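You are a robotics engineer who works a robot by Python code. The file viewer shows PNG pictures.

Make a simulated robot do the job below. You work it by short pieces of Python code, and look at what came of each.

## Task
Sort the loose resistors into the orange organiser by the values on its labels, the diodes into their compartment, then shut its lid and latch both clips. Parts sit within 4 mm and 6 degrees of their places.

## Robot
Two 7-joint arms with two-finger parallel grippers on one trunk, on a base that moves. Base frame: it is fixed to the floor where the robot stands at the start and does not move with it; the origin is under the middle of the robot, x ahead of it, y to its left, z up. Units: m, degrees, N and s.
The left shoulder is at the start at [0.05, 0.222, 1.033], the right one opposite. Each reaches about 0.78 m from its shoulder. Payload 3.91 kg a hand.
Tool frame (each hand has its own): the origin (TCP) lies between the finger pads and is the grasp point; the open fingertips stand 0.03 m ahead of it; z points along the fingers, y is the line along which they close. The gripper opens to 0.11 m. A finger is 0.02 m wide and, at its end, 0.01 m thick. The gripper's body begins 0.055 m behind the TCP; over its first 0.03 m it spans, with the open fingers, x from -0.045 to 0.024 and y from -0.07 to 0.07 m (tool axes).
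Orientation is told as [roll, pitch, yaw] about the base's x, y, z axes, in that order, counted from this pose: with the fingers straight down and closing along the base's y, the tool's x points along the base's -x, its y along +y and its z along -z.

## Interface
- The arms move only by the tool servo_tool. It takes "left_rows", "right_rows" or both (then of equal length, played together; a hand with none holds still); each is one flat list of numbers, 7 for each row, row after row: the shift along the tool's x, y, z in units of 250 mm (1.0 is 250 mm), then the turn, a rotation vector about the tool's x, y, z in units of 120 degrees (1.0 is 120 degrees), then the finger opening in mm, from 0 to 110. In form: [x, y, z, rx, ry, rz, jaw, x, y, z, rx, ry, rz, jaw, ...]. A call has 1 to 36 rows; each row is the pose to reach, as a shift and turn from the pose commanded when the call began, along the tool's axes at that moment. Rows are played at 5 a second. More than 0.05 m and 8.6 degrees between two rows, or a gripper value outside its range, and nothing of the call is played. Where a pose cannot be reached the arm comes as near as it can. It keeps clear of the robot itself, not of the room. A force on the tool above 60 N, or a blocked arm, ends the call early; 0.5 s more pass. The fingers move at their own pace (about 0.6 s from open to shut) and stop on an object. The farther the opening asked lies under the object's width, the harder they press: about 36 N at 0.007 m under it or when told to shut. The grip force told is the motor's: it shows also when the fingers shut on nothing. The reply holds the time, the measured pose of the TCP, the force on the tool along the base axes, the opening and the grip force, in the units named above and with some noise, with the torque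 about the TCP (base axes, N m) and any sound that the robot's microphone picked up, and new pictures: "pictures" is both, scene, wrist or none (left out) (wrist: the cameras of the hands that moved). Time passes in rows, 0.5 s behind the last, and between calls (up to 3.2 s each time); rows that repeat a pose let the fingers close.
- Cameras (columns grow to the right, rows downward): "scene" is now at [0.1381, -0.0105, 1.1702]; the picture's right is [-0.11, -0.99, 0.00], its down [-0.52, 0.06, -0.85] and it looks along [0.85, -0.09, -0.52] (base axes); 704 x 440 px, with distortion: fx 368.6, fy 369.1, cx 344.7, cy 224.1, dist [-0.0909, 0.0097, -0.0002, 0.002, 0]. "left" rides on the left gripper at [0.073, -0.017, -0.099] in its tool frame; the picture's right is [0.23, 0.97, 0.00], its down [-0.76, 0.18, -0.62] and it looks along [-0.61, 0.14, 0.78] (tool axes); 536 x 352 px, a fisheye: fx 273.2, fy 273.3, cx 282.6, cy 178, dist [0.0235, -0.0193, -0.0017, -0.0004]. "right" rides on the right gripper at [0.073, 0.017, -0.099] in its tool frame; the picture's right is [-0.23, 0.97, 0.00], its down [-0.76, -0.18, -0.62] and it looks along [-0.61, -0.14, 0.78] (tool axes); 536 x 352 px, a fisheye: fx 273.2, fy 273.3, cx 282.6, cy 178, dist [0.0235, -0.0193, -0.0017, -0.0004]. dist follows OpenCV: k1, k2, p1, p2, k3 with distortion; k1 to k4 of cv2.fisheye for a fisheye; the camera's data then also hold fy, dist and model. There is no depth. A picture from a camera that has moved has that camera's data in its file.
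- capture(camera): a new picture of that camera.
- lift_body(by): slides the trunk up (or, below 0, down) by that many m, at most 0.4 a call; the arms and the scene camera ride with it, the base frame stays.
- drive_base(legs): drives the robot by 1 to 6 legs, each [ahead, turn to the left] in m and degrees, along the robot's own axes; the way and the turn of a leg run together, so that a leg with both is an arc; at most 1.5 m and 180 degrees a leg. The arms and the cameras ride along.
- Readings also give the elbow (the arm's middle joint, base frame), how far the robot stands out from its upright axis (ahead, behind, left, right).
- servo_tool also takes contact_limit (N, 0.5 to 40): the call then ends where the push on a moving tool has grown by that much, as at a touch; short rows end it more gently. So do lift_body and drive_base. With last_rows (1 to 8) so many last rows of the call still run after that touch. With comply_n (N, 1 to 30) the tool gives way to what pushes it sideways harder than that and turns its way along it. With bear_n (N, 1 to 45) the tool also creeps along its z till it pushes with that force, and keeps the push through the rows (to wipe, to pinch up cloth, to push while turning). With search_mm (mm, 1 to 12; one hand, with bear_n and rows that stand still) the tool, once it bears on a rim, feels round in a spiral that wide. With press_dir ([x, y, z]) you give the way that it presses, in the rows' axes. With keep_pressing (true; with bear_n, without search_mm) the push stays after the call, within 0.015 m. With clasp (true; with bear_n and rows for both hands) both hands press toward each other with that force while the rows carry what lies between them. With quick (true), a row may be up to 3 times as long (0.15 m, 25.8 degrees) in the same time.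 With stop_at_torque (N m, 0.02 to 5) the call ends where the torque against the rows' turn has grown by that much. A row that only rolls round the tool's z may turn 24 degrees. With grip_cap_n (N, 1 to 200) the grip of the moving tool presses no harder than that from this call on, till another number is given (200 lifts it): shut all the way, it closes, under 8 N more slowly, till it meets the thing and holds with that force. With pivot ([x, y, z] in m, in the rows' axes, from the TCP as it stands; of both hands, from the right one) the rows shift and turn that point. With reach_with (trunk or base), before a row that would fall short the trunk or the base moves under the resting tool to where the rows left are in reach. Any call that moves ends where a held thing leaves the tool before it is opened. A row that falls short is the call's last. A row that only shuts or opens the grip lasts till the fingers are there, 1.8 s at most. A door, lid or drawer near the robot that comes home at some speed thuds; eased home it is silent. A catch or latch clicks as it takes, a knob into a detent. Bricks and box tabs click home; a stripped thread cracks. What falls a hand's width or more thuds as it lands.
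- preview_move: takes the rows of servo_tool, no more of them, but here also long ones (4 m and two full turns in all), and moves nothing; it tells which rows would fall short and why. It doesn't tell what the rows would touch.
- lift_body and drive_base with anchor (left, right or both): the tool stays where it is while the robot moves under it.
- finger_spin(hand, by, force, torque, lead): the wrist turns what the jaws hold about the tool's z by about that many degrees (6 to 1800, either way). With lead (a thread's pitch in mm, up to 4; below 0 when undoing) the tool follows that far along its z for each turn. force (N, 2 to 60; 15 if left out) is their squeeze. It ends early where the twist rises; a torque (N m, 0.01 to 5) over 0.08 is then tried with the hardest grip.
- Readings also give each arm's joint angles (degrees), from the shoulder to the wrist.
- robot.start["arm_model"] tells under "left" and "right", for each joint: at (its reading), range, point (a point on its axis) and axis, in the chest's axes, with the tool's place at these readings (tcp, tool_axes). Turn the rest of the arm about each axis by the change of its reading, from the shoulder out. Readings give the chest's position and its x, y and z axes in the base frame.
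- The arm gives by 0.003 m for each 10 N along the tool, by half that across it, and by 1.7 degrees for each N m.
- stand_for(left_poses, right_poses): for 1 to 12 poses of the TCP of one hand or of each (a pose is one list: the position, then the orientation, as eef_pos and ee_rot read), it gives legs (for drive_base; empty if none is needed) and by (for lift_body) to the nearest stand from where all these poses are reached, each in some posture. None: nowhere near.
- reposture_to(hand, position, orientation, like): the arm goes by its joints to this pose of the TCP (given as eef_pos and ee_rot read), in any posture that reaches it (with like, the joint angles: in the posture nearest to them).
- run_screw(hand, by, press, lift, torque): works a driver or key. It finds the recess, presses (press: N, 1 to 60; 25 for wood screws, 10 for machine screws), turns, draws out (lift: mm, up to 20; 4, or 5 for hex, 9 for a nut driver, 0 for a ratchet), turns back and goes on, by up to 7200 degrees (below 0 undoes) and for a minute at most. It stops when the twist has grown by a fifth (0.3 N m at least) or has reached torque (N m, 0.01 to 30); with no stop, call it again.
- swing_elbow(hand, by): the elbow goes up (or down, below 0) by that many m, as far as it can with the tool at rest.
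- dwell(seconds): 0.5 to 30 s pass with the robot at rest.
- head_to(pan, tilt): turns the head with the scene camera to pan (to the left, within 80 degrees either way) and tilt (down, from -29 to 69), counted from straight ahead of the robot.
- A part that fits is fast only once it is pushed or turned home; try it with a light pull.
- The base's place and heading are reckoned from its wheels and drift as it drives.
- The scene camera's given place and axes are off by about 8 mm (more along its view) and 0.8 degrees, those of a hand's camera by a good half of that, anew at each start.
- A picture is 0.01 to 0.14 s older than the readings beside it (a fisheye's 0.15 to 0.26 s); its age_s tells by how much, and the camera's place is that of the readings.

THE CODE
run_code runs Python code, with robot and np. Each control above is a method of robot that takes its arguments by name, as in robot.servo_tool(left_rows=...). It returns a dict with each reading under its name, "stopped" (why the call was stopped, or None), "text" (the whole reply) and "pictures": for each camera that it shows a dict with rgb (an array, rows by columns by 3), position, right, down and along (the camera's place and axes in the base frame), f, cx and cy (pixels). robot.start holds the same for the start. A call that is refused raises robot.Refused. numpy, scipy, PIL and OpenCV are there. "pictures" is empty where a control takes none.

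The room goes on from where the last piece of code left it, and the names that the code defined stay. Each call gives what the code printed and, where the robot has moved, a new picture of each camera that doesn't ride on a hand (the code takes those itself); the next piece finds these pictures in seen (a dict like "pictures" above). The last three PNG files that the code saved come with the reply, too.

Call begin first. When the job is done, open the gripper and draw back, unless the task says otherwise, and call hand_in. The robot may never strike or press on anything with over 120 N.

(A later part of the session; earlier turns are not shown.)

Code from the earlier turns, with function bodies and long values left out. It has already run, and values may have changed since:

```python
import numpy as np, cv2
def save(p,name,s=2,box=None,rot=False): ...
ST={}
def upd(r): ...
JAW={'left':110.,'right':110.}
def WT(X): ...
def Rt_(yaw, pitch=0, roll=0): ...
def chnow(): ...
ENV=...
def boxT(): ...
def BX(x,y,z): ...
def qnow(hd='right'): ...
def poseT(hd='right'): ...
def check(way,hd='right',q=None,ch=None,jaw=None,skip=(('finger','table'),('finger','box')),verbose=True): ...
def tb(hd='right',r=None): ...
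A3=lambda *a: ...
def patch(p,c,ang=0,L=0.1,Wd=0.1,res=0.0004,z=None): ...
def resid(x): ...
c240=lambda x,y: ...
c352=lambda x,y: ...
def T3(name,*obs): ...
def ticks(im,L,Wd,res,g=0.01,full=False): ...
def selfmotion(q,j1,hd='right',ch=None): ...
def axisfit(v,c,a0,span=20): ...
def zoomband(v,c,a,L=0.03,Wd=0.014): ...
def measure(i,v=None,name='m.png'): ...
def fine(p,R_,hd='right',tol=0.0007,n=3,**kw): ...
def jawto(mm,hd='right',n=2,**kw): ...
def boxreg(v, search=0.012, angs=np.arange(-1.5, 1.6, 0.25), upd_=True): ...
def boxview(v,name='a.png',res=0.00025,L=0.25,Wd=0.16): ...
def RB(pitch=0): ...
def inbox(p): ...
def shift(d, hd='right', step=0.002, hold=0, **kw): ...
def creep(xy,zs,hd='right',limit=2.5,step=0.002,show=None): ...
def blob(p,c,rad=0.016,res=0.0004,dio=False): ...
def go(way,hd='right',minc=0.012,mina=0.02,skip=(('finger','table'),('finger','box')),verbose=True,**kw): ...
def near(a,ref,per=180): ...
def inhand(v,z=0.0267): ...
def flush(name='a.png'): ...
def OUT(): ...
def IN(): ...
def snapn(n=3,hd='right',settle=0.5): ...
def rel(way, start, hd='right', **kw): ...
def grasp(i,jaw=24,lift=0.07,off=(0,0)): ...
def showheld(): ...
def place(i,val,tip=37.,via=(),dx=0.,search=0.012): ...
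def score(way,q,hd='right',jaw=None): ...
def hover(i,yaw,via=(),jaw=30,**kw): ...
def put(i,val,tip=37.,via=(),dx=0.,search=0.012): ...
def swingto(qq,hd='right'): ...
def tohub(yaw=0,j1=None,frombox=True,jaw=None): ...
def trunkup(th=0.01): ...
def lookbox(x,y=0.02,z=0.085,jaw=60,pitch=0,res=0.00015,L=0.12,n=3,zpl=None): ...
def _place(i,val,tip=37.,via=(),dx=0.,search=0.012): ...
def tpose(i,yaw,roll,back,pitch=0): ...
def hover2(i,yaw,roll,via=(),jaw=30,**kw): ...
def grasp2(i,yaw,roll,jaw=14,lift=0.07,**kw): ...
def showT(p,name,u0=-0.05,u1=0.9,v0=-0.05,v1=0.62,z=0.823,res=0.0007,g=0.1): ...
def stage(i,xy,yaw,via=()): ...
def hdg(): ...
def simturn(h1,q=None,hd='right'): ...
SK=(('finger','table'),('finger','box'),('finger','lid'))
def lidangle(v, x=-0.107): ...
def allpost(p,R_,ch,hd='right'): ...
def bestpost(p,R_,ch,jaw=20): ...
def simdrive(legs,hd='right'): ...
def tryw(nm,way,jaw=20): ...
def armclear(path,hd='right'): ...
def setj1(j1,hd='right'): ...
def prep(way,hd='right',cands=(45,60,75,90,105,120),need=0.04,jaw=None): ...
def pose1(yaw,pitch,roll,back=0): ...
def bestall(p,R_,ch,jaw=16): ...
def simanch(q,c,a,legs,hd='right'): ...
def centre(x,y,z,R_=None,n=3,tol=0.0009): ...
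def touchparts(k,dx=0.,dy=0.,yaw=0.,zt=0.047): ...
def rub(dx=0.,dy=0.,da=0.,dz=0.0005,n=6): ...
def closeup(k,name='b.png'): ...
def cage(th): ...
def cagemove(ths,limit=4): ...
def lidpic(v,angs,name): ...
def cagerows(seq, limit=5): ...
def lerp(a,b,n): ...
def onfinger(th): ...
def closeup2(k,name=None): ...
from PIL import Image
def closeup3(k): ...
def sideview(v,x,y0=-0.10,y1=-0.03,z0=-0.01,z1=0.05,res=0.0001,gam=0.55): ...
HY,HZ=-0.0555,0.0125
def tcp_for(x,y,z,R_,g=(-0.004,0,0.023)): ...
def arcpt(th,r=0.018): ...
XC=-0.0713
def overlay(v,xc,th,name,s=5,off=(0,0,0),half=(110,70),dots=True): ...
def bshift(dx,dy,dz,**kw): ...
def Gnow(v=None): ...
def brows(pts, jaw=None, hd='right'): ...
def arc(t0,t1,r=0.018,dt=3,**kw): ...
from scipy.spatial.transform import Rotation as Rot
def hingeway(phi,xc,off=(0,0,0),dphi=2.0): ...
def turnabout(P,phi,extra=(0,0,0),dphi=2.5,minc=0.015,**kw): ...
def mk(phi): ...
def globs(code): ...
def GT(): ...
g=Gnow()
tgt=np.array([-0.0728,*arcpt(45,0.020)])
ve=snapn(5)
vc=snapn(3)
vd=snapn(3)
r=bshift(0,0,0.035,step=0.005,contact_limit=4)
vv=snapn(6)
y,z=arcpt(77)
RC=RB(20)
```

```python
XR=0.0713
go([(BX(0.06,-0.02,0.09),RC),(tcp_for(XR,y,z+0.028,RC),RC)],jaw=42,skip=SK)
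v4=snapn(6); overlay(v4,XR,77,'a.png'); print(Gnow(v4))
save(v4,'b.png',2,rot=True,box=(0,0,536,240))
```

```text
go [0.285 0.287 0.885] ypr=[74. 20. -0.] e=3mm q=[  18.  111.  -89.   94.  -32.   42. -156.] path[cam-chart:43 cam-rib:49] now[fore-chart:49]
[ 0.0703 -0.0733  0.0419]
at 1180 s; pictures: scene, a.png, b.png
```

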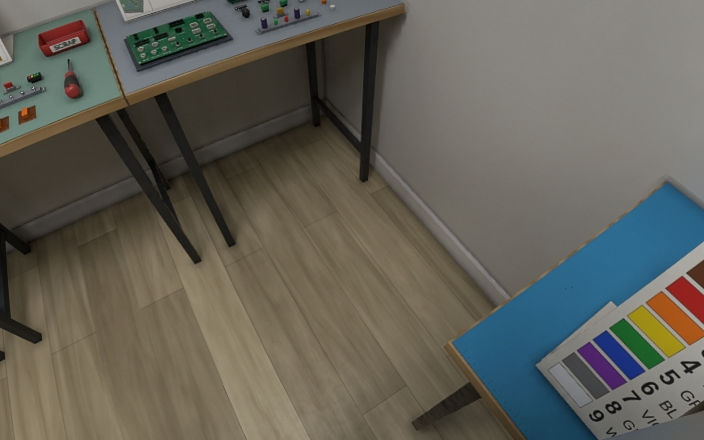

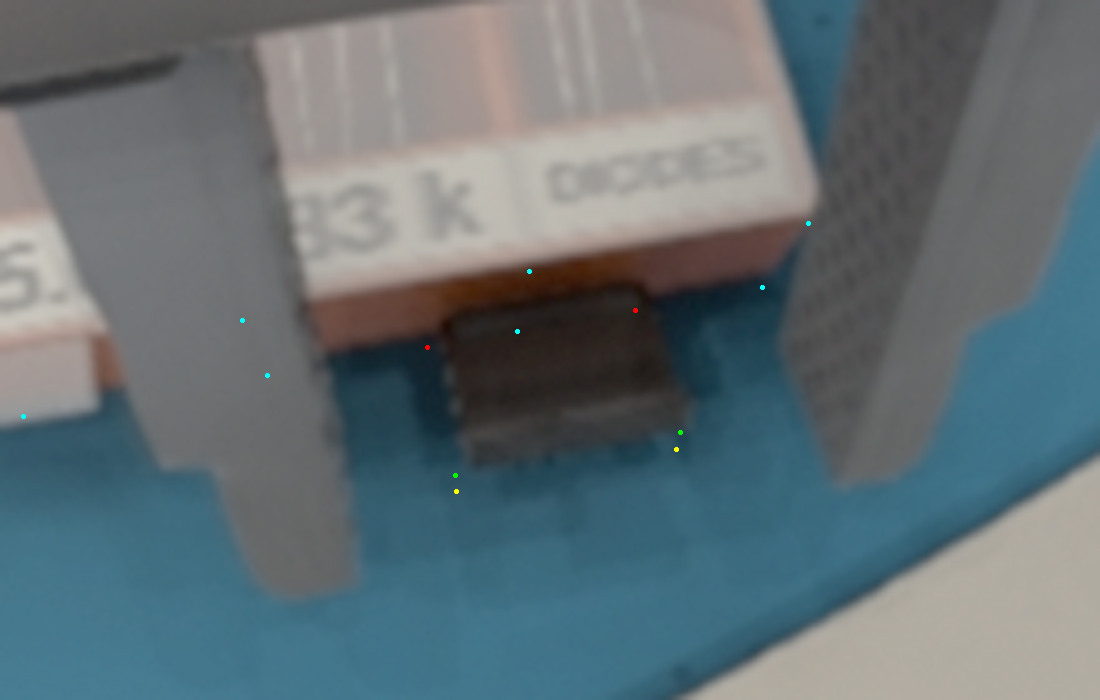

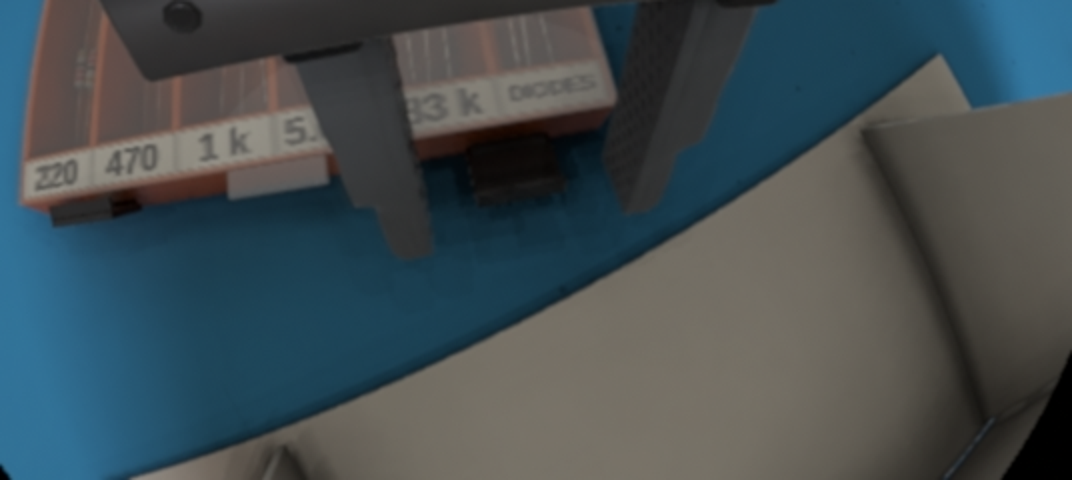

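```python
def nudgebox(dx,dy):
    c=BX(dx,dy,0); ENV['box_c']=(float(c[0]),float(c[1]))
nudgebox(0.0016,0.002)
r=jawto(42,n=4,grip_cap_n=200)
g=Gnow(); tgt=np.array([XR,*arcpt(77,0.018)]); print(g,tgt)
d_=tgt-g; r=bshift(d_[0],d_[1],d_[2]-0.0005,step=0.003,contact_limit=3)
r=turnabout(GT(),-8,contact_limit=3)
v9=snapn(6); overlay(v9,XR,77,'a.png'); print(Gnow(v9))
```

```text
[ 0.0683 -0.0753  0.0417] [ 0.0713 -0.073   0.0165]
  t=1184.7 T=[0.2865 0.2869 0.8594] ypr=[74.1 11.8  0.4] F=[-0.3 -0.4  0.1] gap=0.0417 gf=0.1 q=[  15.  110.  -89.   98.  -36.   29. -152.] sw=162 chz=1.234 
   > stops so far: 2
   clr 29
[ 0.0703 -0.0726  0.0156]
at 1185 s; pictures: scene, a.png
```

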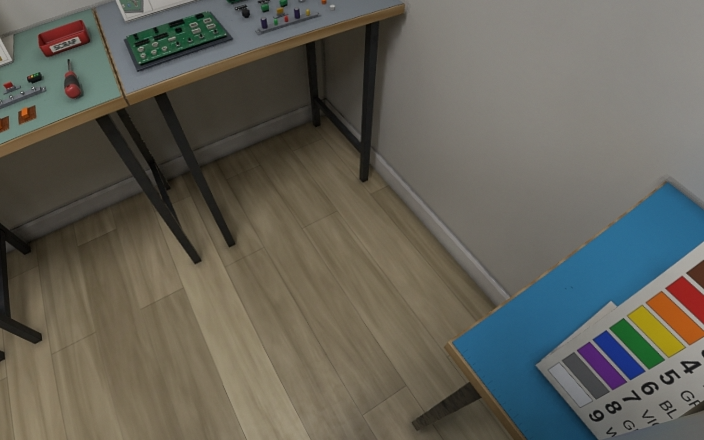

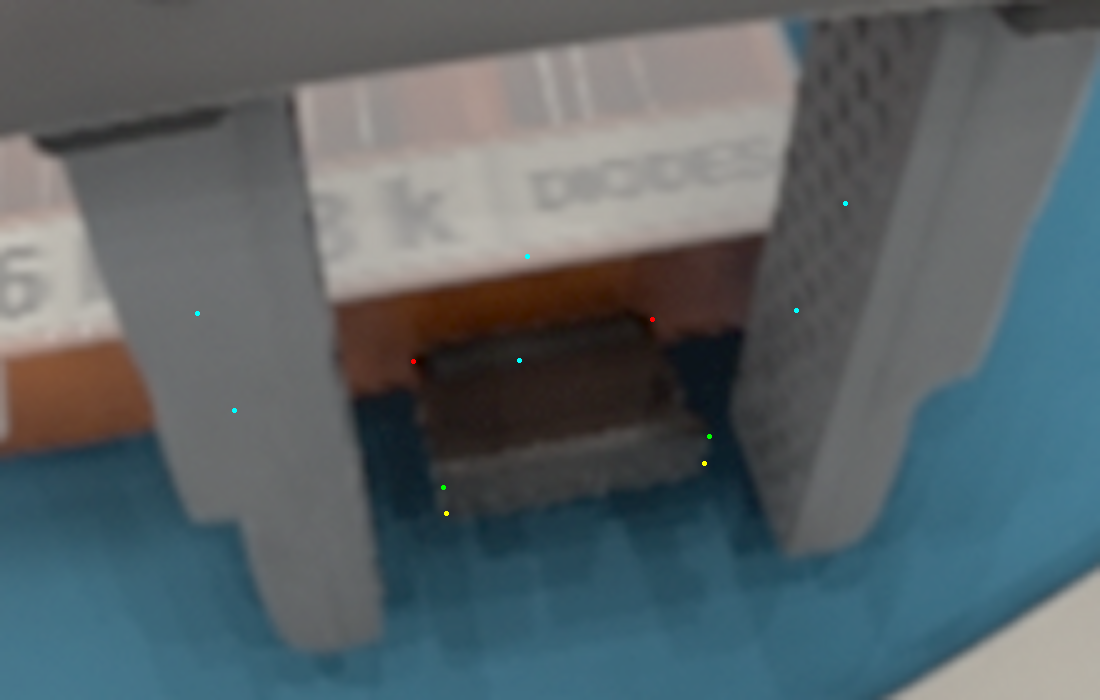

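```python
r=bshift(0.0008,0,0,step=0.001)
r=jawto(33,n=3,grip_cap_n=200); r=jawto(18,n=7,grip_cap_n=6); tb('right',r)
r=turnabout(BX(XR,HY,HZ),28,extra=(0,0,-0.001),contact_limit=6)
r=upd(robot.dwell(seconds=1.0)); print(r.get('right_mean force'),r['right_torque'])
r=jawto(38,n=5); tb('right',r)
vd=snapn(3); I2=overlay(vd,XR,49,'a.png'); print(Gnow(vd))
g=Gnow(); tgt=np.array([XR,*arcpt(48,0.020)]); print(g,tgt)
r=turnabout(GT(),-28,extra=tgt-g,contact_limit=3)
ve=snapn(5); overlay(ve,XR,48,'b.png'); print(Gnow(ve))
```

```text
t=1188.7 T=[0.286  0.2866 0.859 ] ypr=[74.1 11.5  0.2] F=[ 0.1 -0.3  0.4] gap=0.0279 gf=4.5 q=[  14.  110.  -89.   98.  -37.   28. -151.] sw=163 chz=1.234 
   > stops so far: 2
  t=1191.5 T=[0.2898 0.2998 0.8644] ypr=[74.2 39.8  0.5] F=[-0.8  0.7 -2.3] gap=0.0282 gf=4.4 q=[  21.   95.  -94.   65.  -19.   73. -169.] sw=160 chz=1.234 
   > stops so far: 2
   clr 33
[0.07, 0.74, -1.91] [-0.07, -0.04, -0.01]
  t=1193.8 T=[0.2906 0.3005 0.8639] ypr=[74.5 39.6  0.4] F=[-0.4  0.2  0.3] gap=0.0379 gf=0.1 q=[  21.   95.  -94.   65.  -20.   73. -169.] sw=160 chz=1.234 
   > stops so far: 2
[ 0.0706 -0.0691  0.0229]
[ 0.0706 -0.0691  0.0229] [ 0.0713 -0.0704  0.0259]
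  t=1197.2 T=[0.2877 0.2896 0.871 ] ypr=[74.1 11.6 -0.1] F=[0.1 0.1 0.2] gap=0.0379 gf=0.1 q=[  15.  111.  -88.   99.  -37.   30. -151.] sw=162 chz=1.234 
   > stops so far: 2
   clr 33
[ 0.0709 -0.0696  0.0272]
at 1198 s; pictures: scene, a.png, b.png
```

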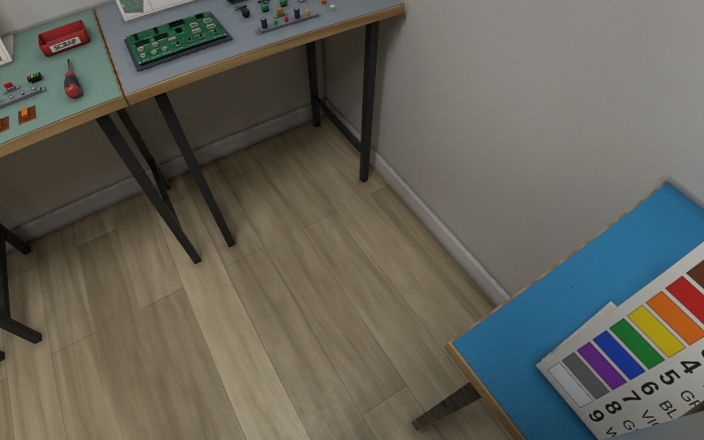

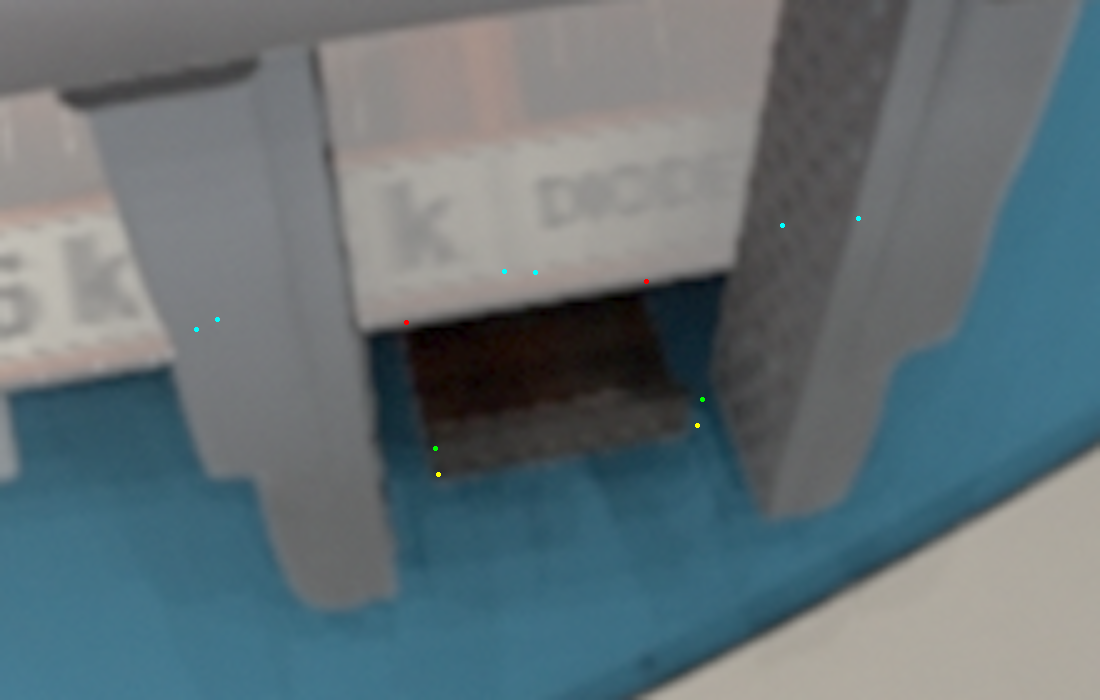

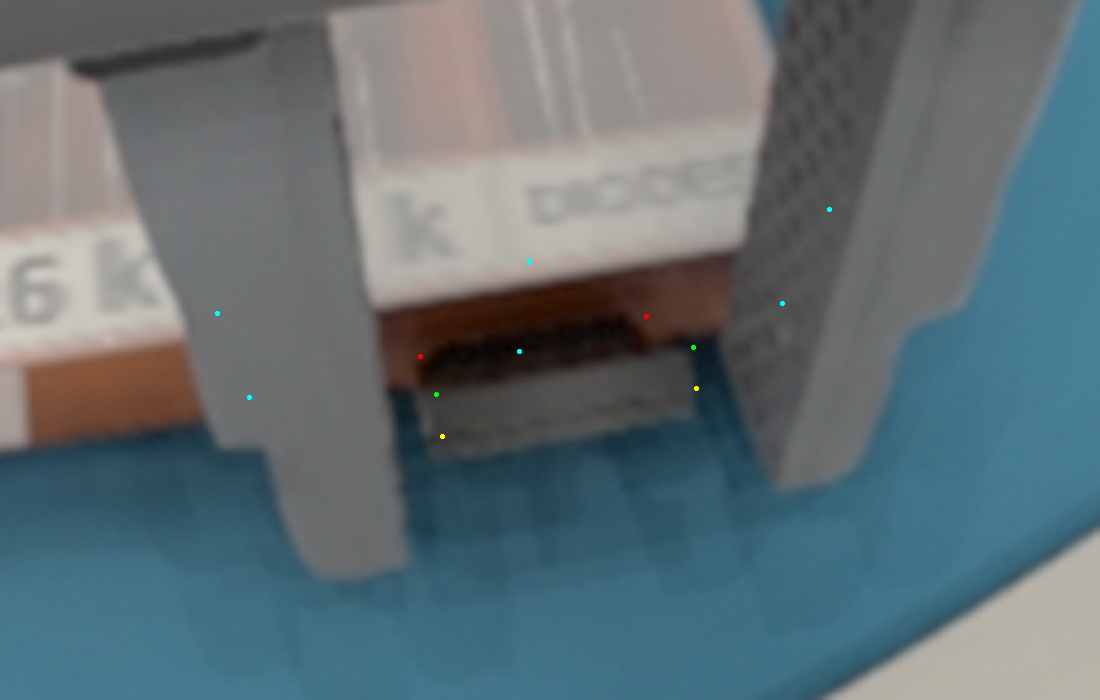

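```python
nudgebox(-0.0003,-0.001)
r=bshift(0,-0.0015,-0.001,step=0.001)
r=jawto(33,n=3,grip_cap_n=200); r=jawto(18,n=7,grip_cap_n=6); tb('right',r)
r=turnabout(BX(XR,HY,HZ),26,extra=(0,0.0005,-0.0015),contact_limit=5)
r=upd(robot.dwell(seconds=1.0)); print(r.get('right_mean force'),r['right_torque'])
r=jawto(38,n=5); tb('right',r)
vd=snapn(3); I2=overlay(vd,XR,25,'a.png'); print(Gnow(vd))
r=bshift(0,0.002,0.035,step=0.005,contact_limit=4)
```

```text
t=1201.3 T=[0.2875 0.2889 0.8687] ypr=[74.1 11.6 -0.1] F=[-0.5  1.2 -0.1] gap=0.0281 gf=7.3 q=[  14.  111.  -88.   99.  -37.   30. -151.] sw=162 chz=1.234 
   > stops so far: 2
  t=1204.0 T=[0.2909 0.305  0.8703] ypr=[74.1 37.6  0.1] F=[ 0.4 -0.4  3. ] gap=0.0281 gf=7.6 q=[  22.   97.  -93.   67.  -21.   71. -168.] sw=159 chz=1.234 
   > stops so far: 2
   clr 38
[-0.32, -0.4, 2.94] [-0.04, -0.1, 0.05]
  t=1206.4 T=[0.2908 0.3051 0.8693] ypr=[74.3 37.7  0.2] F=[ 0.1 -0.4 -0.4] gap=0.0377 gf=0.0 q=[  22.   96.  -93.   66.  -21.   71. -168.] sw=159 chz=1.234 
   > stops so far: 2
[ 0.0699 -0.0629  0.0281]
at 1209 s; pictures: scene, a.png
```

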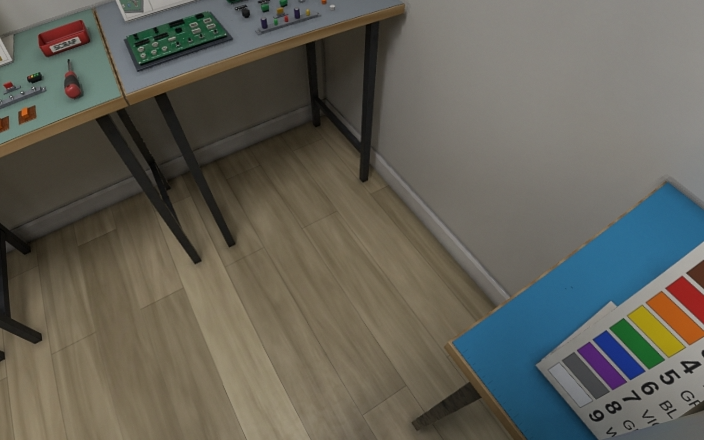

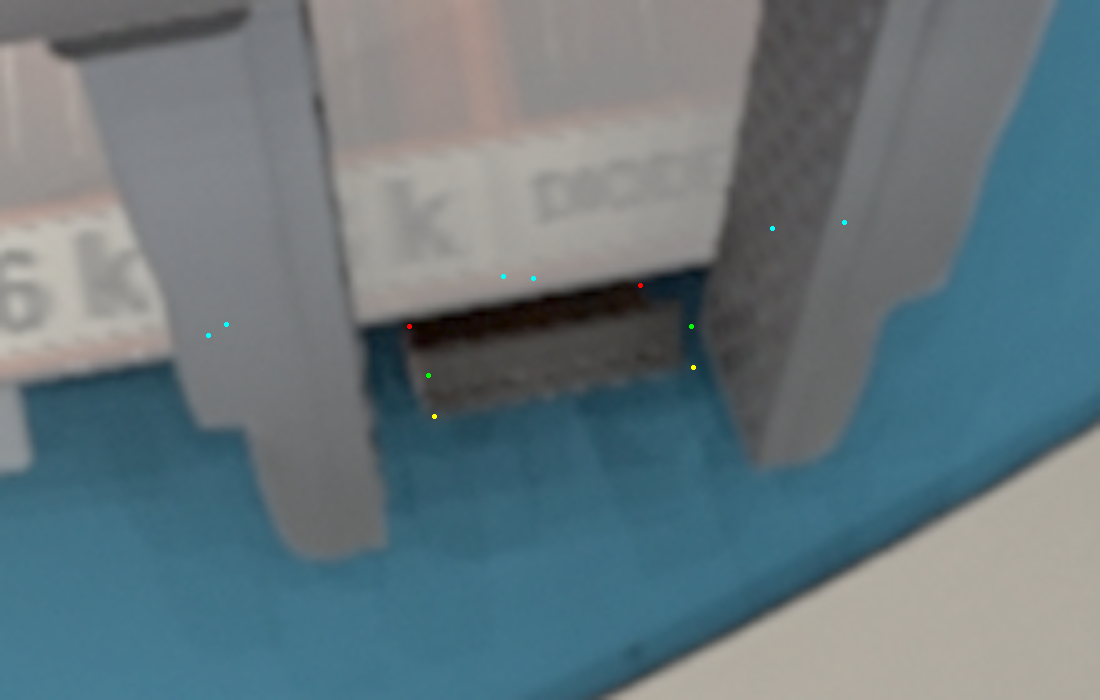

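```python
def RL(lean,pitch=0):
    return Rot.from_rotvec(np.radians(lean)*boxT()[1][:,0]).as_matrix()@Rt_(ENV['box_a'],pitch)
def tcpL(x,yfront,zrear,gap,lean):
    # front pad's tip at y=yfront, rear pad's tip at z=zrear
    l=np.radians(lean); ym=yfront+gap/2*np.cos(l); zm=zrear-gap/2*np.sin(l)
    return BX(x,ym-0.03*np.sin(l),zm+0.03*np.cos(l))
go([(BX(0.06,-0.015,0.09),RB(15)),(BX(0.03,0.0,0.10),RB(0))],jaw=100,skip=SK,grip_cap_n=200)
for xc in (XR,XC):
  for lean in (3.5,):
    way=[(BX(0.03,0.01,0.10),Rt_(ENV['box_a']+45)),(BX(0.03,0.01,0.10),Rt_(ENV['box_a'])),(tcpL(xc,-0.072,0.06,0.1,lean),RL(lean)),(tcpL(xc,-0.072,0.03,0.1,lean),RL(lean))]
    print(xc,lean); _=check(way,skip=SK)
    print(bestpost(way[-1][0],way[-1][1],chnow(),100))
```

```text
go [0.267 0.365 0.919] ypr=[74. -0. -0.] e=2mm q=[   9.  116.  -75.   96.  -48.   32. -137.] path[cam-rib:47 cam-chart:71] now[fore-chart:80]
0.0713 3.5
  sim q=[-10. 115. -74. 102. -22.  11. -69.] sw=175 err=0.0000 limit J2:26 | fore-chart:36 cam-rib:48 hand-chart:66 cam-chart:75
(0.0394154058225616, array([ -49.0182,  124.3734,  -57.9491,  101.5656,   68.8073,   21.4778, -145.3846]), {('hand', 'wall'): 0.17799332765916143, ('cam', 'wall'): 0.1868526741122836, ('fore', 'wall'): 0.20941596125842693, ('finger', 'wall'): 0.18178013811695237, ('upper', 'wall'): 0.30031804815254054, ('elbow', 'wall'): 0.2531042217836567, ('hand', 'table'): 0.10817161303244716, ('cam', 'table'): 0.14484559690587853, ('fore', 'table'): 0.20154044927936016, ('upper', 'table'): 0.3447288554027499, ('elbow', 'table'): 0.4365994845876516, ('hand', 'chart'): 0.07773590193829993, ('cam', 'chart'): 0.13730829389903748, ('fore', 'chart'): 0.0394154058225616, ('finger', 'chart'): 0.11554626027863418, ('upper', 'chart'): 0.13449240149619454, ('elbow',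 'chart'): 0.15876967959968902, ('hand', 'rib'): 0.08116821690773204, ('cam', 'rib'): 0.10827346623778072, ('fore', 'rib'): 0.07843527680570066, ('finger', 'rib'): 0.09438065273243407, ('upper', 'rib'): 0.1410716820211668, ('elbow', 'rib'): 0.18754252070640232, ('hand', 'cap'): 0.38694516168542764, ('cam', 'cap'): 0.482696550763716, ('fore', 'cap'): 0.41797333623685123, ('finger', 'cap'): 0.4131576430004425, ('upper', 'cap'): 0.5211595681735774, ('elbow', 'cap'): 0.588160994294681, ('hand', 'box'): 0.08423556967534551, ('cam', 'box'): 0.11884559690587851, ('fore', 'box'): 0.17554044927936013, ('upper', 'box'): 0.41014282635160604, ('elbow', 'box'): 0.4169905859259278, ('hand', 'lid'): 0.08174116618464297, ('cam', 'lid'): 0.11684559690587851, ('fore', 'lid'): 0.17354044927936013, ('finger', 'lid'): 0.0022962583926539283, ('upper', 'lid'): 0.4055099529073006, ('elbow', 'lid'): 0.4137842718331418, ('hand', 'bench'): 1.0697906186264798, ('cam', 'bench'): 1.0192289346749985, ('fore', 'bench'): 1.0309598003538687, ('finger', 'bench'): 1.0813250513643513, ('upper', 'bench'): 0.9940080911248597, ('elbow', 'bench'): 1.0191463207550655})
-0.0713 3.5
  sim q=[-44. 123. -34.  94. -27.  17. -46.] sw=173 err=0.0000 limit J2:21 | cam-rib:48 hand-rib:56 fore-rib:64 finger-rib:66
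(0.06411881972071758, array([-51.6413, 129.2985, -34.9512,  94.3096,   6.6468,  15.7702, -72.8772]), {('hand', 'wall'): 0.13832864252911947, ('cam', 'wall'): 0.14718797383559715, ('fore', 'wall'): 0.16973743101668443, ('finger', 'wall'): 0.14211546790263613, ('upper', 'wall'): 0.3042802639383098, ('elbow', 'wall'): 0.25785888072657986, ('hand', 'table'): 0.10817163565669186, ('cam', 'table'): 0.1448455950452794, ('fore', 'table'): 0.2015413133463581, ('upper', 'table'): 0.34472885540274967, ('elbow', 'table'): 0.44217977540986403, ('hand', 'chart'): 0.11325416124011956, ('cam', 'chart'): 0.17251432753256904, ('fore', 'chart'): 0.06752086973602195, ('finger', 'chart'): 0.1507522628151291, ('upper', 'chart'): 0.13899520600012932, ('elbow', 'chart'): 0.16365470552364145, ('hand', 'rib'): 0.05591423693608338, ('cam', 'rib'): 0.1444883358188245, ('fore', 'rib'): 0.06411881972071758, ('finger', 'rib'): 0.06796377993855401, ('upper', 'rib'): 0.14345960770493177, ('elbow', 'rib'): 0.19329906441701894, ('hand', 'cap'): 0.5269715277299605, ('cam', 'cap'): 0.6200439029769139, ('fore', 'cap'): 0.5511399204785745, ('finger', 'cap'): 0.5550211847432182, ('upper', 'cap'): 0.5211595681735772, ('elbow', 'cap'): 0.6150406647698214, ('hand', 'box'): 0.08423558282216714, ('cam', 'box'): 0.12501727825986317, ('fore', 'box'): 0.17554131334635809, ('upper', 'box'): 0.4168692426039851, ('elbow', 'box'): 0.42485744949222815, ('hand', 'lid'): 0.08174117720345539, ('cam', 'lid'): 0.1231017874061664, ('fore', 'lid'): 0.17354131334635808, ('finger', 'lid'): 0.002296250861741368, ('upper', 'lid'): 0.4121348264292096, ('elbow', 'lid'): 0.42145794426209543, ('hand', 'bench'): 0.9329094156639629, ('cam', 'bench'): 0.8828250684339852, ('fore', 'bench'): 0.9391330756914366, ('finger', 'bench'): 0.9443906577566293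, ('upper', 'bench'): 0.9911567350101267, ('elbow', 'bench'): 0.9915198609355278})
at 1211 s; pictures: scene
```

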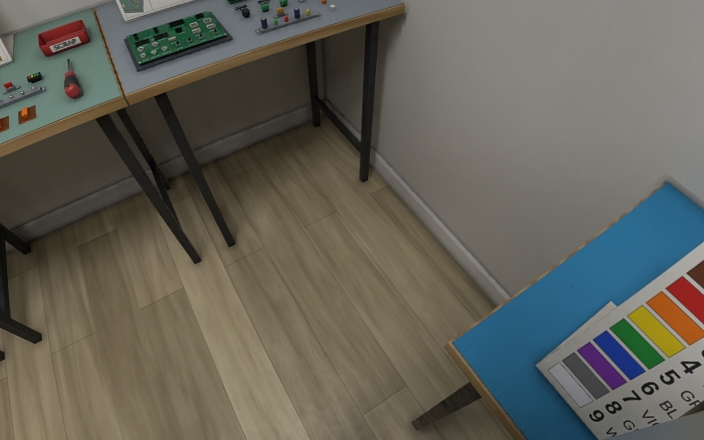

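```python
go([(BX(0.0,-0.005,0.085),RB())],jaw=100,skip=SK)
vv=snapn(4); print(boxreg(vv))
LE=4.0
way=[(BX(-0.06,-0.005,0.10),RB()),(BX(-0.07,-0.01,0.10),Rt_(ENV['box_a']+45)),(BX(-0.07,-0.015,0.10),Rt_(ENV['box_a'])),(tcpL(XC,-0.071,0.05,0.1,LE),RL(LE))]
go(way,jaw=100,skip=SK)
vf=snapn(6); save(vf,'a.png',2,rot=True,box=(0,0,536,240))
def tips(v=None):
    p_,Rr=poseT() if v is None else v['tool']; g_=ST['right_finger_gap']
    return inbox(p_+Rr@[0,-g_/2,0.03]),inbox(p_+Rr@[0,g_/2,0.03])
print(tips(vf))
sideview(vf,XC-0.014,y0=-0.09,y1=-0.03,z0=0,z1=0.06).save('b.png')
```

```text
go [0.237 0.369 0.907] ypr=[74. -0.  0.] e=2mm q=[   4.  113.  -67.   95.  -53.   32. -129.] path[cam-rib:37 cam-chart:76] now[fore-chart:78]
  boxreg score 0.91 dx=0.3 dy=-2.4 da=0.25
(0.9088039398193359, np.float64(0.25), 0.0003, -0.0024)
  go [0.162 0.371 0.895] ypr=[-16.   0.   4.] e=3mm q=[-31. 119. -38.  96. -50.  23. -28.] path[cam-rib:38 hand-rib:53] now[fore-rib:68]
(array([-0.0719, -0.068 ,  0.0419]), array([-0.072 ,  0.0311,  0.0485]))
at 1216 s; pictures: scene, a.png, b.png
```

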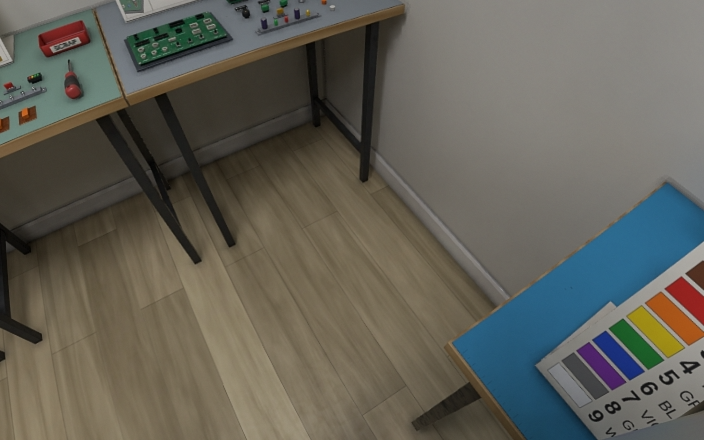

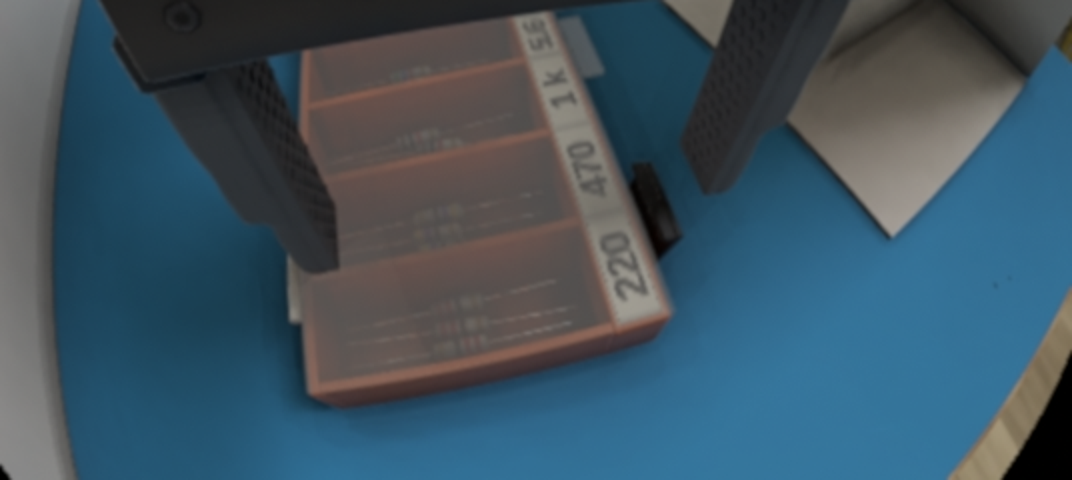

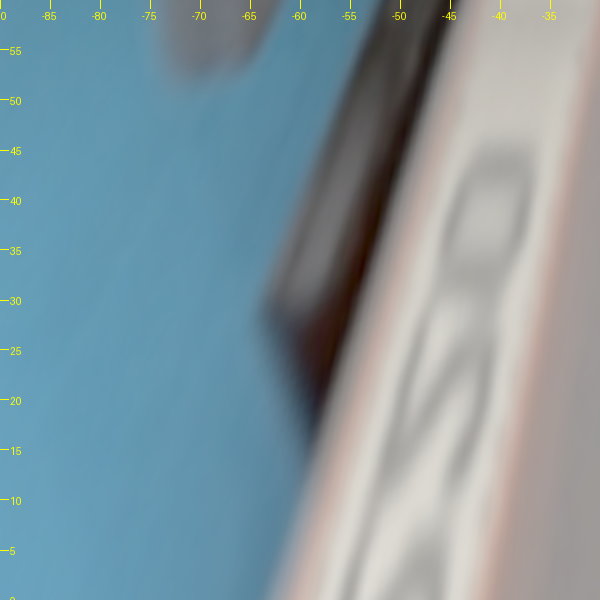

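```python
r=bshift(0,-0.0012,-0.012,step=0.003,contact_limit=3); tb('right',r)
r=bshift(0,0,-0.012,step=0.0007,contact_limit=3); tb('right',r)
r=upd(robot.dwell(seconds=1.0)); print(r.get('right_mean force'),r['right_torque'])
vf=snapn(4); save(vf,'a.png',2,rot=True,box=(0,0,536,240)); print(tips(vf))
sideview(vf,XC-0.014,y0=-0.09,y1=-0.03,z0=0,z1=0.06).save('b.png')
```

```text
t=1217.6 T=[0.1618 0.3695 0.8842] ypr=[-15.8   0.3   3.8] F=[-0.1 -0.1  0.6] gap=0.0993 gf=0.1 q=[-34. 118. -35.  96. -52.  21. -27.] sw=163 chz=1.235 
   > stops so far: 2
  t=1220.7 T=[0.1631 0.3685 0.876 ] ypr=[-15.9   0.2   3.9] F=[-0.4  0.2  0.3] gap=0.0993 gf=0.0 q=[-37. 117. -34.  95. -52.  21. -26.] sw=163 chz=1.236 STOP stopped in row 13 (right hand): the force on the tool changed by as much as was asked; the commanded pose now lies on the row's line, as far along as the tool got
   > stops so far: 2
   > stopped in row 13 (right hand): the force on the tool changed by as much as was asked; the commanded pose now lies on the row's line, as far along as the tool got
[-0.24, -0.26, 0.47] [0.03, -0.02, 0.02]
(array([-0.0709, -0.0714,  0.0221]), array([-0.0709,  0.0276,  0.0288]))
at 1222 s; pictures: scene, a.png, b.png
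```

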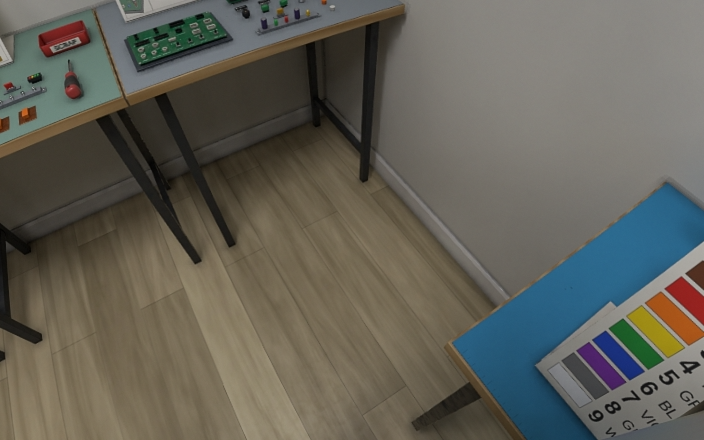

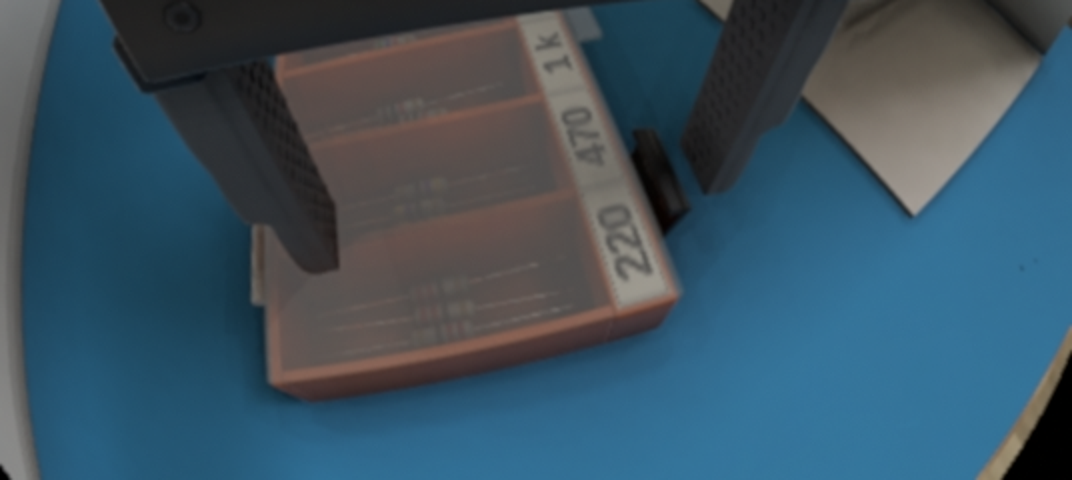

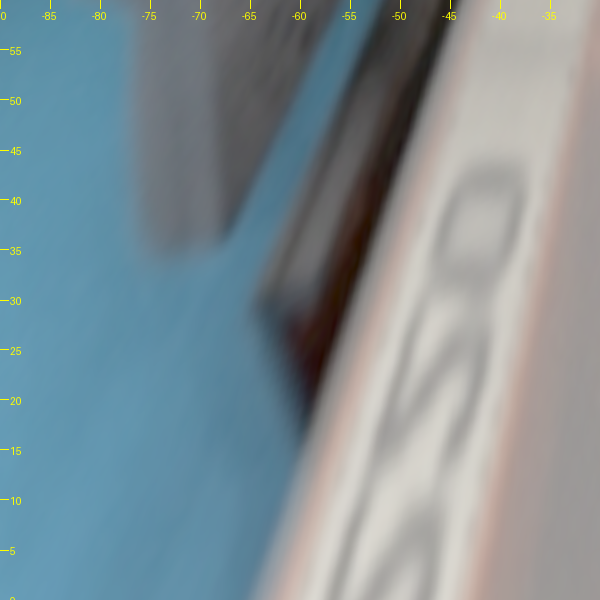

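```python
r=upd(robot.servo_tool(right_rows=brows([(0,0,0.0015),(0,0.002,0.0015),(0,0.004,0.0015),(0,0.004,0.0005),(0,0.004,-0.001),(0,0.004,-0.002),(0,0.004,-0.003),(0,0.004,-0.0035)]))); tb('right',r)
r=upd(robot.dwell(seconds=0.8)); print(r.get('right_mean force'),r['right_torque'],tips())
def squeeze(d=3.1,cap=10):
    JAW['right']-=d
    rows=[]
    for s in (0.5,1,1,1): rows+=[0,s*d/2000/0.25,0,0,0,0,float(JAW['right'])]
    res=upd(robot.servo_tool(right_rows=rows,grip_cap_n=cap)); tb('right',res)
    print('    meanF box',np.round(boxT()[1].T@(WT(np.array(res.get('right_mean force') or res['right_force']))-WT(np.zeros(3))),1),'tips',np.round(tips(),4).tolist())
    return res
r=squeeze(); r=squeeze()
vf=snapn(3); save(vf,'a.png',2,rot=True,box=(0,0,536,240))
sideview(vf,XC-0.014,y0=-0.09,y1=-0.03,z0=0,z1=0.06).save('b.png')
```

```text
t=1224.0 T=[0.1644 0.3725 0.8754] ypr=[-15.9   0.2   4.3] F=[ 1.  -1.3  7.1] gap=0.0993 gf=0.0 q=[-37. 116. -33.  94. -53.  21. -26.] sw=163 chz=1.236 
   > stops so far: 2
[-0.49, -2.83, 6.39] [0.11, -0.27, -0.08] (array([-0.0708, -0.067 ,  0.0211]), array([-0.0708,  0.032 ,  0.0287]))
  t=1225.8 T=[0.1631 0.3734 0.8749] ypr=[-15.8   0.4   4.6] F=[-0.3 -1.3  5.9] gap=0.0975 gf=0.0 q=[-37. 116. -33.  94. -53.  21. -26.] sw=163 chz=1.236 
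   > stops so far: 2
    meanF box [ 0.1 -1.4  6.1] tips [[-0.0723, -0.0654, 0.0205], [-0.0724, 0.0318, 0.0283]]
  t=1226.8 T=[0.1639 0.3755 0.875 ] ypr=[-15.7   0.2   4.4] F=[-1.  -3.1  6.5] gap=0.0939 gf=0.1 q=[-37. 116. -33.  94. -53.  21. -26.] sw=162 chz=1.236 
   > heard: click
   > stops so far: 2
    meanF box [ 0.4 -3.1  6.7] tips [[-0.0719, -0.0615, 0.0209], [-0.0722, 0.0321, 0.0281]]
at 1227 s; pictures: scene, a.png, b.png
```

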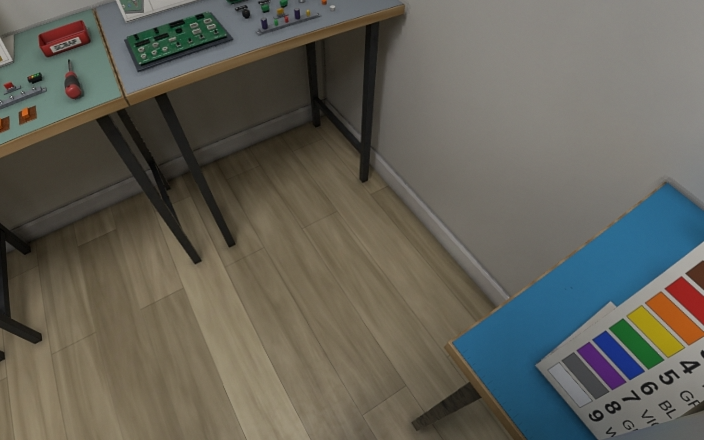

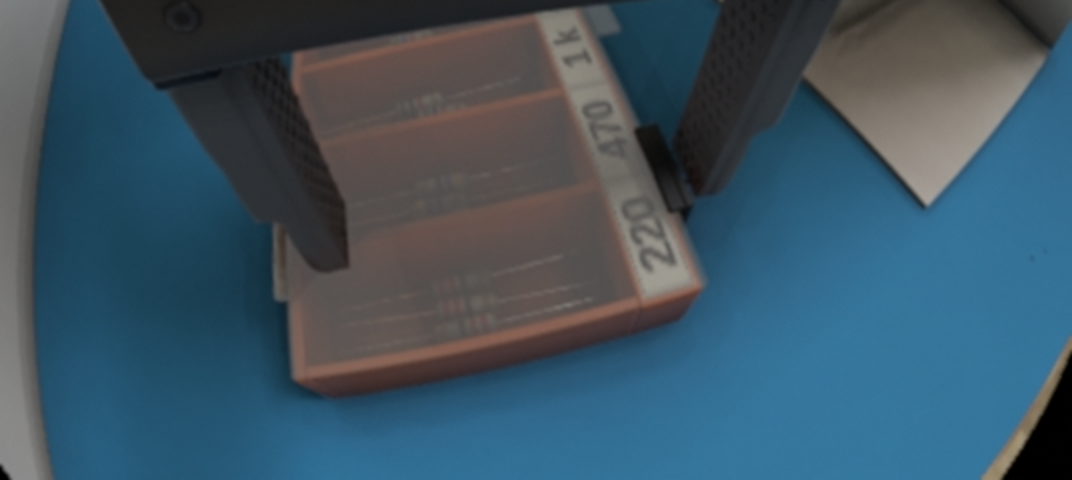

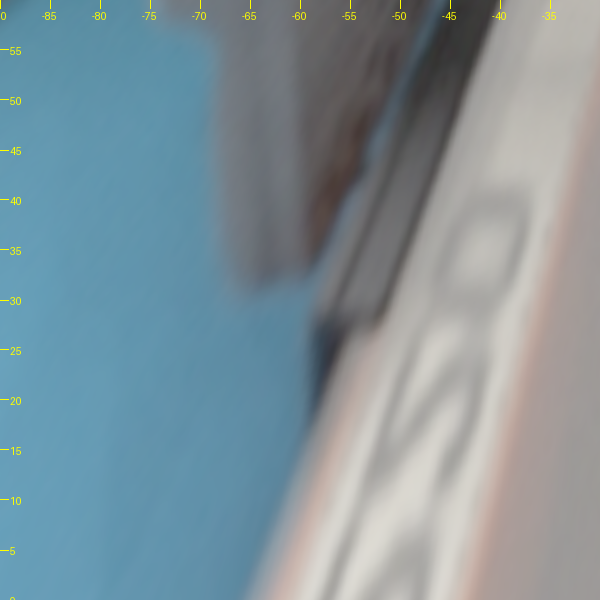

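```python
r=squeeze(cap=6); r=squeeze(cap=6)
vf=snapn(3); I1=sideview(vf,XC-0.014,y0=-0.09,y1=-0.03,z0=0,z1=0.06)
# ease off: lift the rear finger first, then open
r=upd(robot.servo_tool(right_rows=brows([(0,-0.001,0.001),(0,-0.002,0.002)],jaw=JAW['right']+3.5)+brows([(0,-0.003,0.0035),(0,-0.004,0.005),(0,-0.004,0.007)],jaw=JAW['right']+7))); JAW['right']+=7; tb('right',r)
r=jawto(100,n=2,grip_cap_n=200)
r=bshift(0,0,0.02,step=0.004); 
vf=snapn(5); I2=sideview(vf,XC-0.014,y0=-0.09,y1=-0.03,z0=0,z1=0.06); Image.fromarray(np.hstack([np.array(I1),np.array(I2)])).save('b.png')
save(vf,'a.png',2,rot=True,box=(0,0,536,240))
```

```text
t=1228.3 T=[0.1647 0.3776 0.8749] ypr=[-15.6   0.2   4.3] F=[-1.  -2.7  5.9] gap=0.091 gf=0.0 q=[-37. 116. -33.  93. -53.  22. -27.] sw=162 chz=1.236 
   > stops so far: 2
    meanF box [-0.1 -3.1  6.4] tips [[-0.0716, -0.0579, 0.021], [-0.0721, 0.0329, 0.0278]]
  t=1229.3 T=[0.1653 0.3785 0.8765] ypr=[-15.6   0.3   4.3] F=[ 0.3 -3.3  6. ] gap=0.0888 gf=4.2 q=[-36. 115. -33.  92. -52.  22. -28.] sw=161 chz=1.236 
   > stops so far: 2
    meanF box [ 0.6 -3.4  6.5] tips [[-0.0714, -0.0558, 0.0227], [-0.0718, 0.0328, 0.0293]]
  t=1231.2 T=[0.1638 0.3746 0.8795] ypr=[-15.7   0.    3.6] F=[ 0.9  0.3 -0.1] gap=0.0939 gf=0.0 q=[-35. 116. -34.  94. -52.  23. -28.] sw=161 chz=1.235 
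   > stops so far: 2
at 1234 s; pictures: scene, b.png, a.png
```

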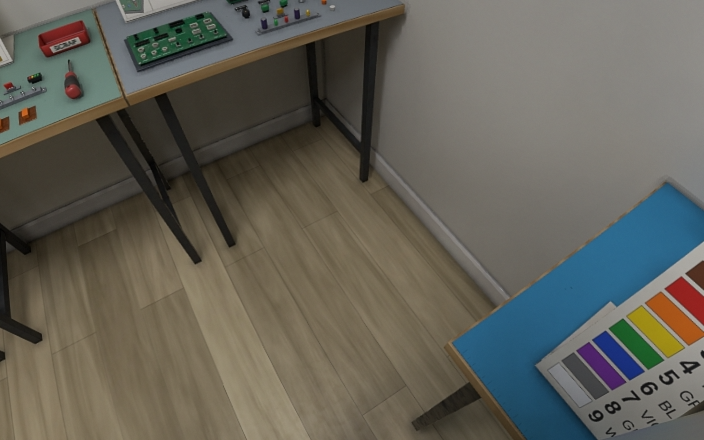

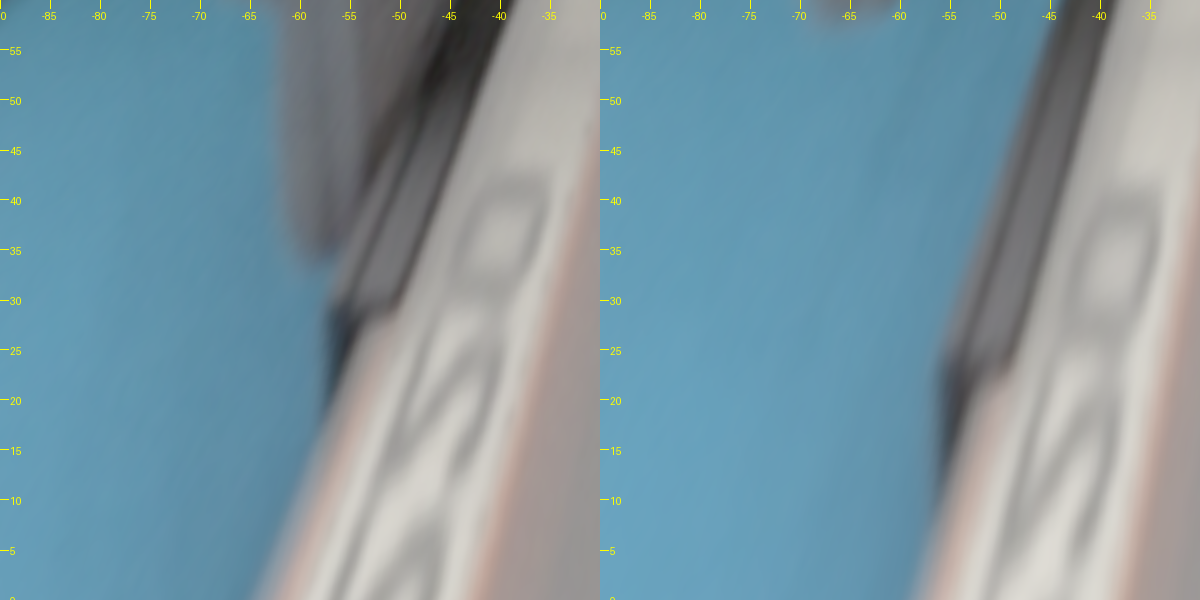

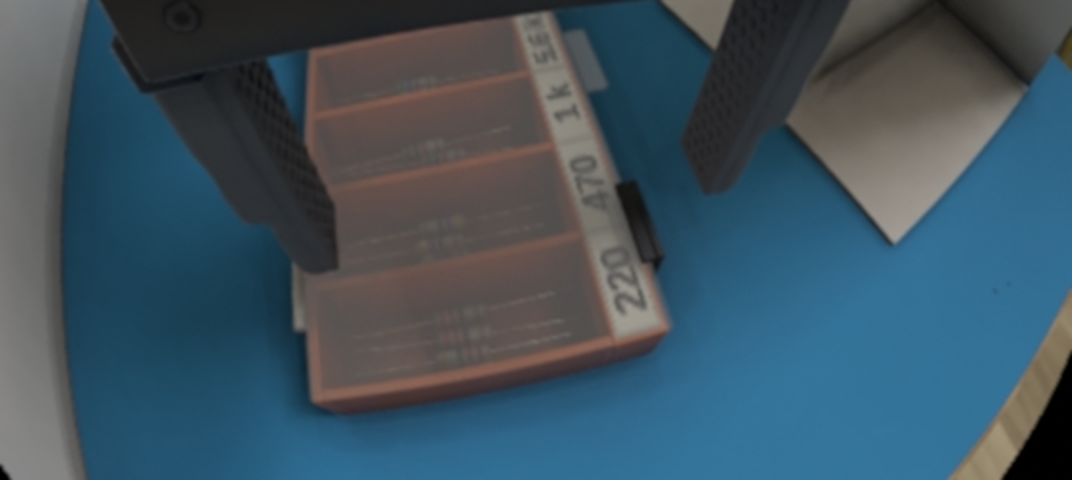

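```python
for xs in (-0.03,0.01,0.04,XR):
    _=check([(tcpL(xs,-0.071,0.055,0.1,LE),RL(LE))],skip=SK)
_=check([(tcpL(XR,-0.071,0.055,0.1,LE),RL(LE)),(tcpL(XR,-0.071,0.028,0.1,LE),RL(LE))],skip=SK)
for j1 in (-20,-10,0,10):
    q_=selfmotion(qnow('right'),j1,'right')[-1]; print(j1,q_.round(0))
    _=check([(tcpL(XR,-0.071,0.055,0.1,LE),RL(LE)),(tcpL(XR,-0.071,0.028,0.1,LE),RL(LE))],q=q_,skip=SK)
```

```text
sim q=[-22. 119. -50. 101. -49.  19. -33.] sw=165 err=0.0000 limit J2:28 | hand-rib:43 finger-rib:51 fore-rib:61 fore-chart:64
  sim q=[-13. 119. -62. 103. -47.  17. -39.] sw=167 err=0.0000 limit J2:28 | hand-rib:44 finger-rib:52 fore-chart:55 fore-rib:63
  sim q=[ -6. 119. -71. 104. -45.  15. -45.] sw=169 err=0.0000 limit J2:28 | hand-rib:45 fore-chart:48 finger-rib:54 fore-rib:64
  sim q=[  2. 119. -80. 105. -43.  14. -52.] sw=169 err=0.0000 limit J2:28 | fore-chart:40 hand-rib:46 finger-rib:55 fore-rib:65
  sim q=[ -2. 114. -79. 102. -45.  12. -50.] sw=171 err=0.0000 limit J2:28 | fore-chart:32 hand-rib:46 finger-rib:55 fore-rib:65
-20 [-21. 114. -41.  96. -62.  29. -22.]
  sim q=[  2. 114. -81. 102. -51.  13. -45.] sw=168 err=0.0000 limit J2:28 | fore-chart:32 hand-rib:46 finger-rib:55 hand-chart:65
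-10 [-10. 110. -45.  96. -71.  35. -18.]
  sim q=[  6. 114. -83. 102. -56.  14. -41.] sw=166 err=0.0000 limit J2:29 | fore-chart:31 hand-rib:46 finger-rib:55 hand-chart:65
0 [ -0. 107. -50.  96. -76.  39. -15.]
  sim q=[ 10. 113. -86. 102. -61.  16. -37.] sw=164 err=0.0000 limit J2:29 | fore-chart:30 hand-rib:46 finger-rib:55 hand-chart:65
10 [ 10. 105. -57.  96. -80.  42. -14.]
  sim q=[ 15. 113. -89. 102. -66.  18. -34.] sw=161 err=0.0000 limit J2:29 | fore-chart:30 hand-rib:46 finger-rib:55 fore-rib:64
at 1234 s; pictures: none, as the robot has not moved
```

```python
go([(tcpL(0.0,-0.069,0.058,0.1,LE),RL(LE))],jaw=100,skip=SK)
go([(tcpL(XR,-0.071,0.052,0.1,LE),RL(LE))],jaw=100,skip=SK,step=0.008)
vf=snapn(6); save(vf,'a.png',2,rot=True,box=(0,0,536,240)); print(tips(vf))
sideview(vf,XR-0.014,y0=-0.09,y1=-0.03,z0=0,z1=0.06).save('b.png')
```

```text
go [0.231 0.353 0.907] ypr=[-16.   0.   4.] e=3mm q=[-14. 119. -60. 103. -48.  17. -38.] path[hand-rib:45 finger-rib:54] now[fore-chart:59]
  go [0.303 0.329 0.898] ypr=[-16.  -0.   4.] e=4mm q=[  1. 118. -81. 105. -44.  14. -51.] path[fore-chart:39 hand-rib:47] now[fore-chart:38]
(array([ 0.0743, -0.071 ,  0.044 ]), array([0.0748, 0.0286, 0.0511]))
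at 1238 s; pictures: scene, a.png, b.png
```

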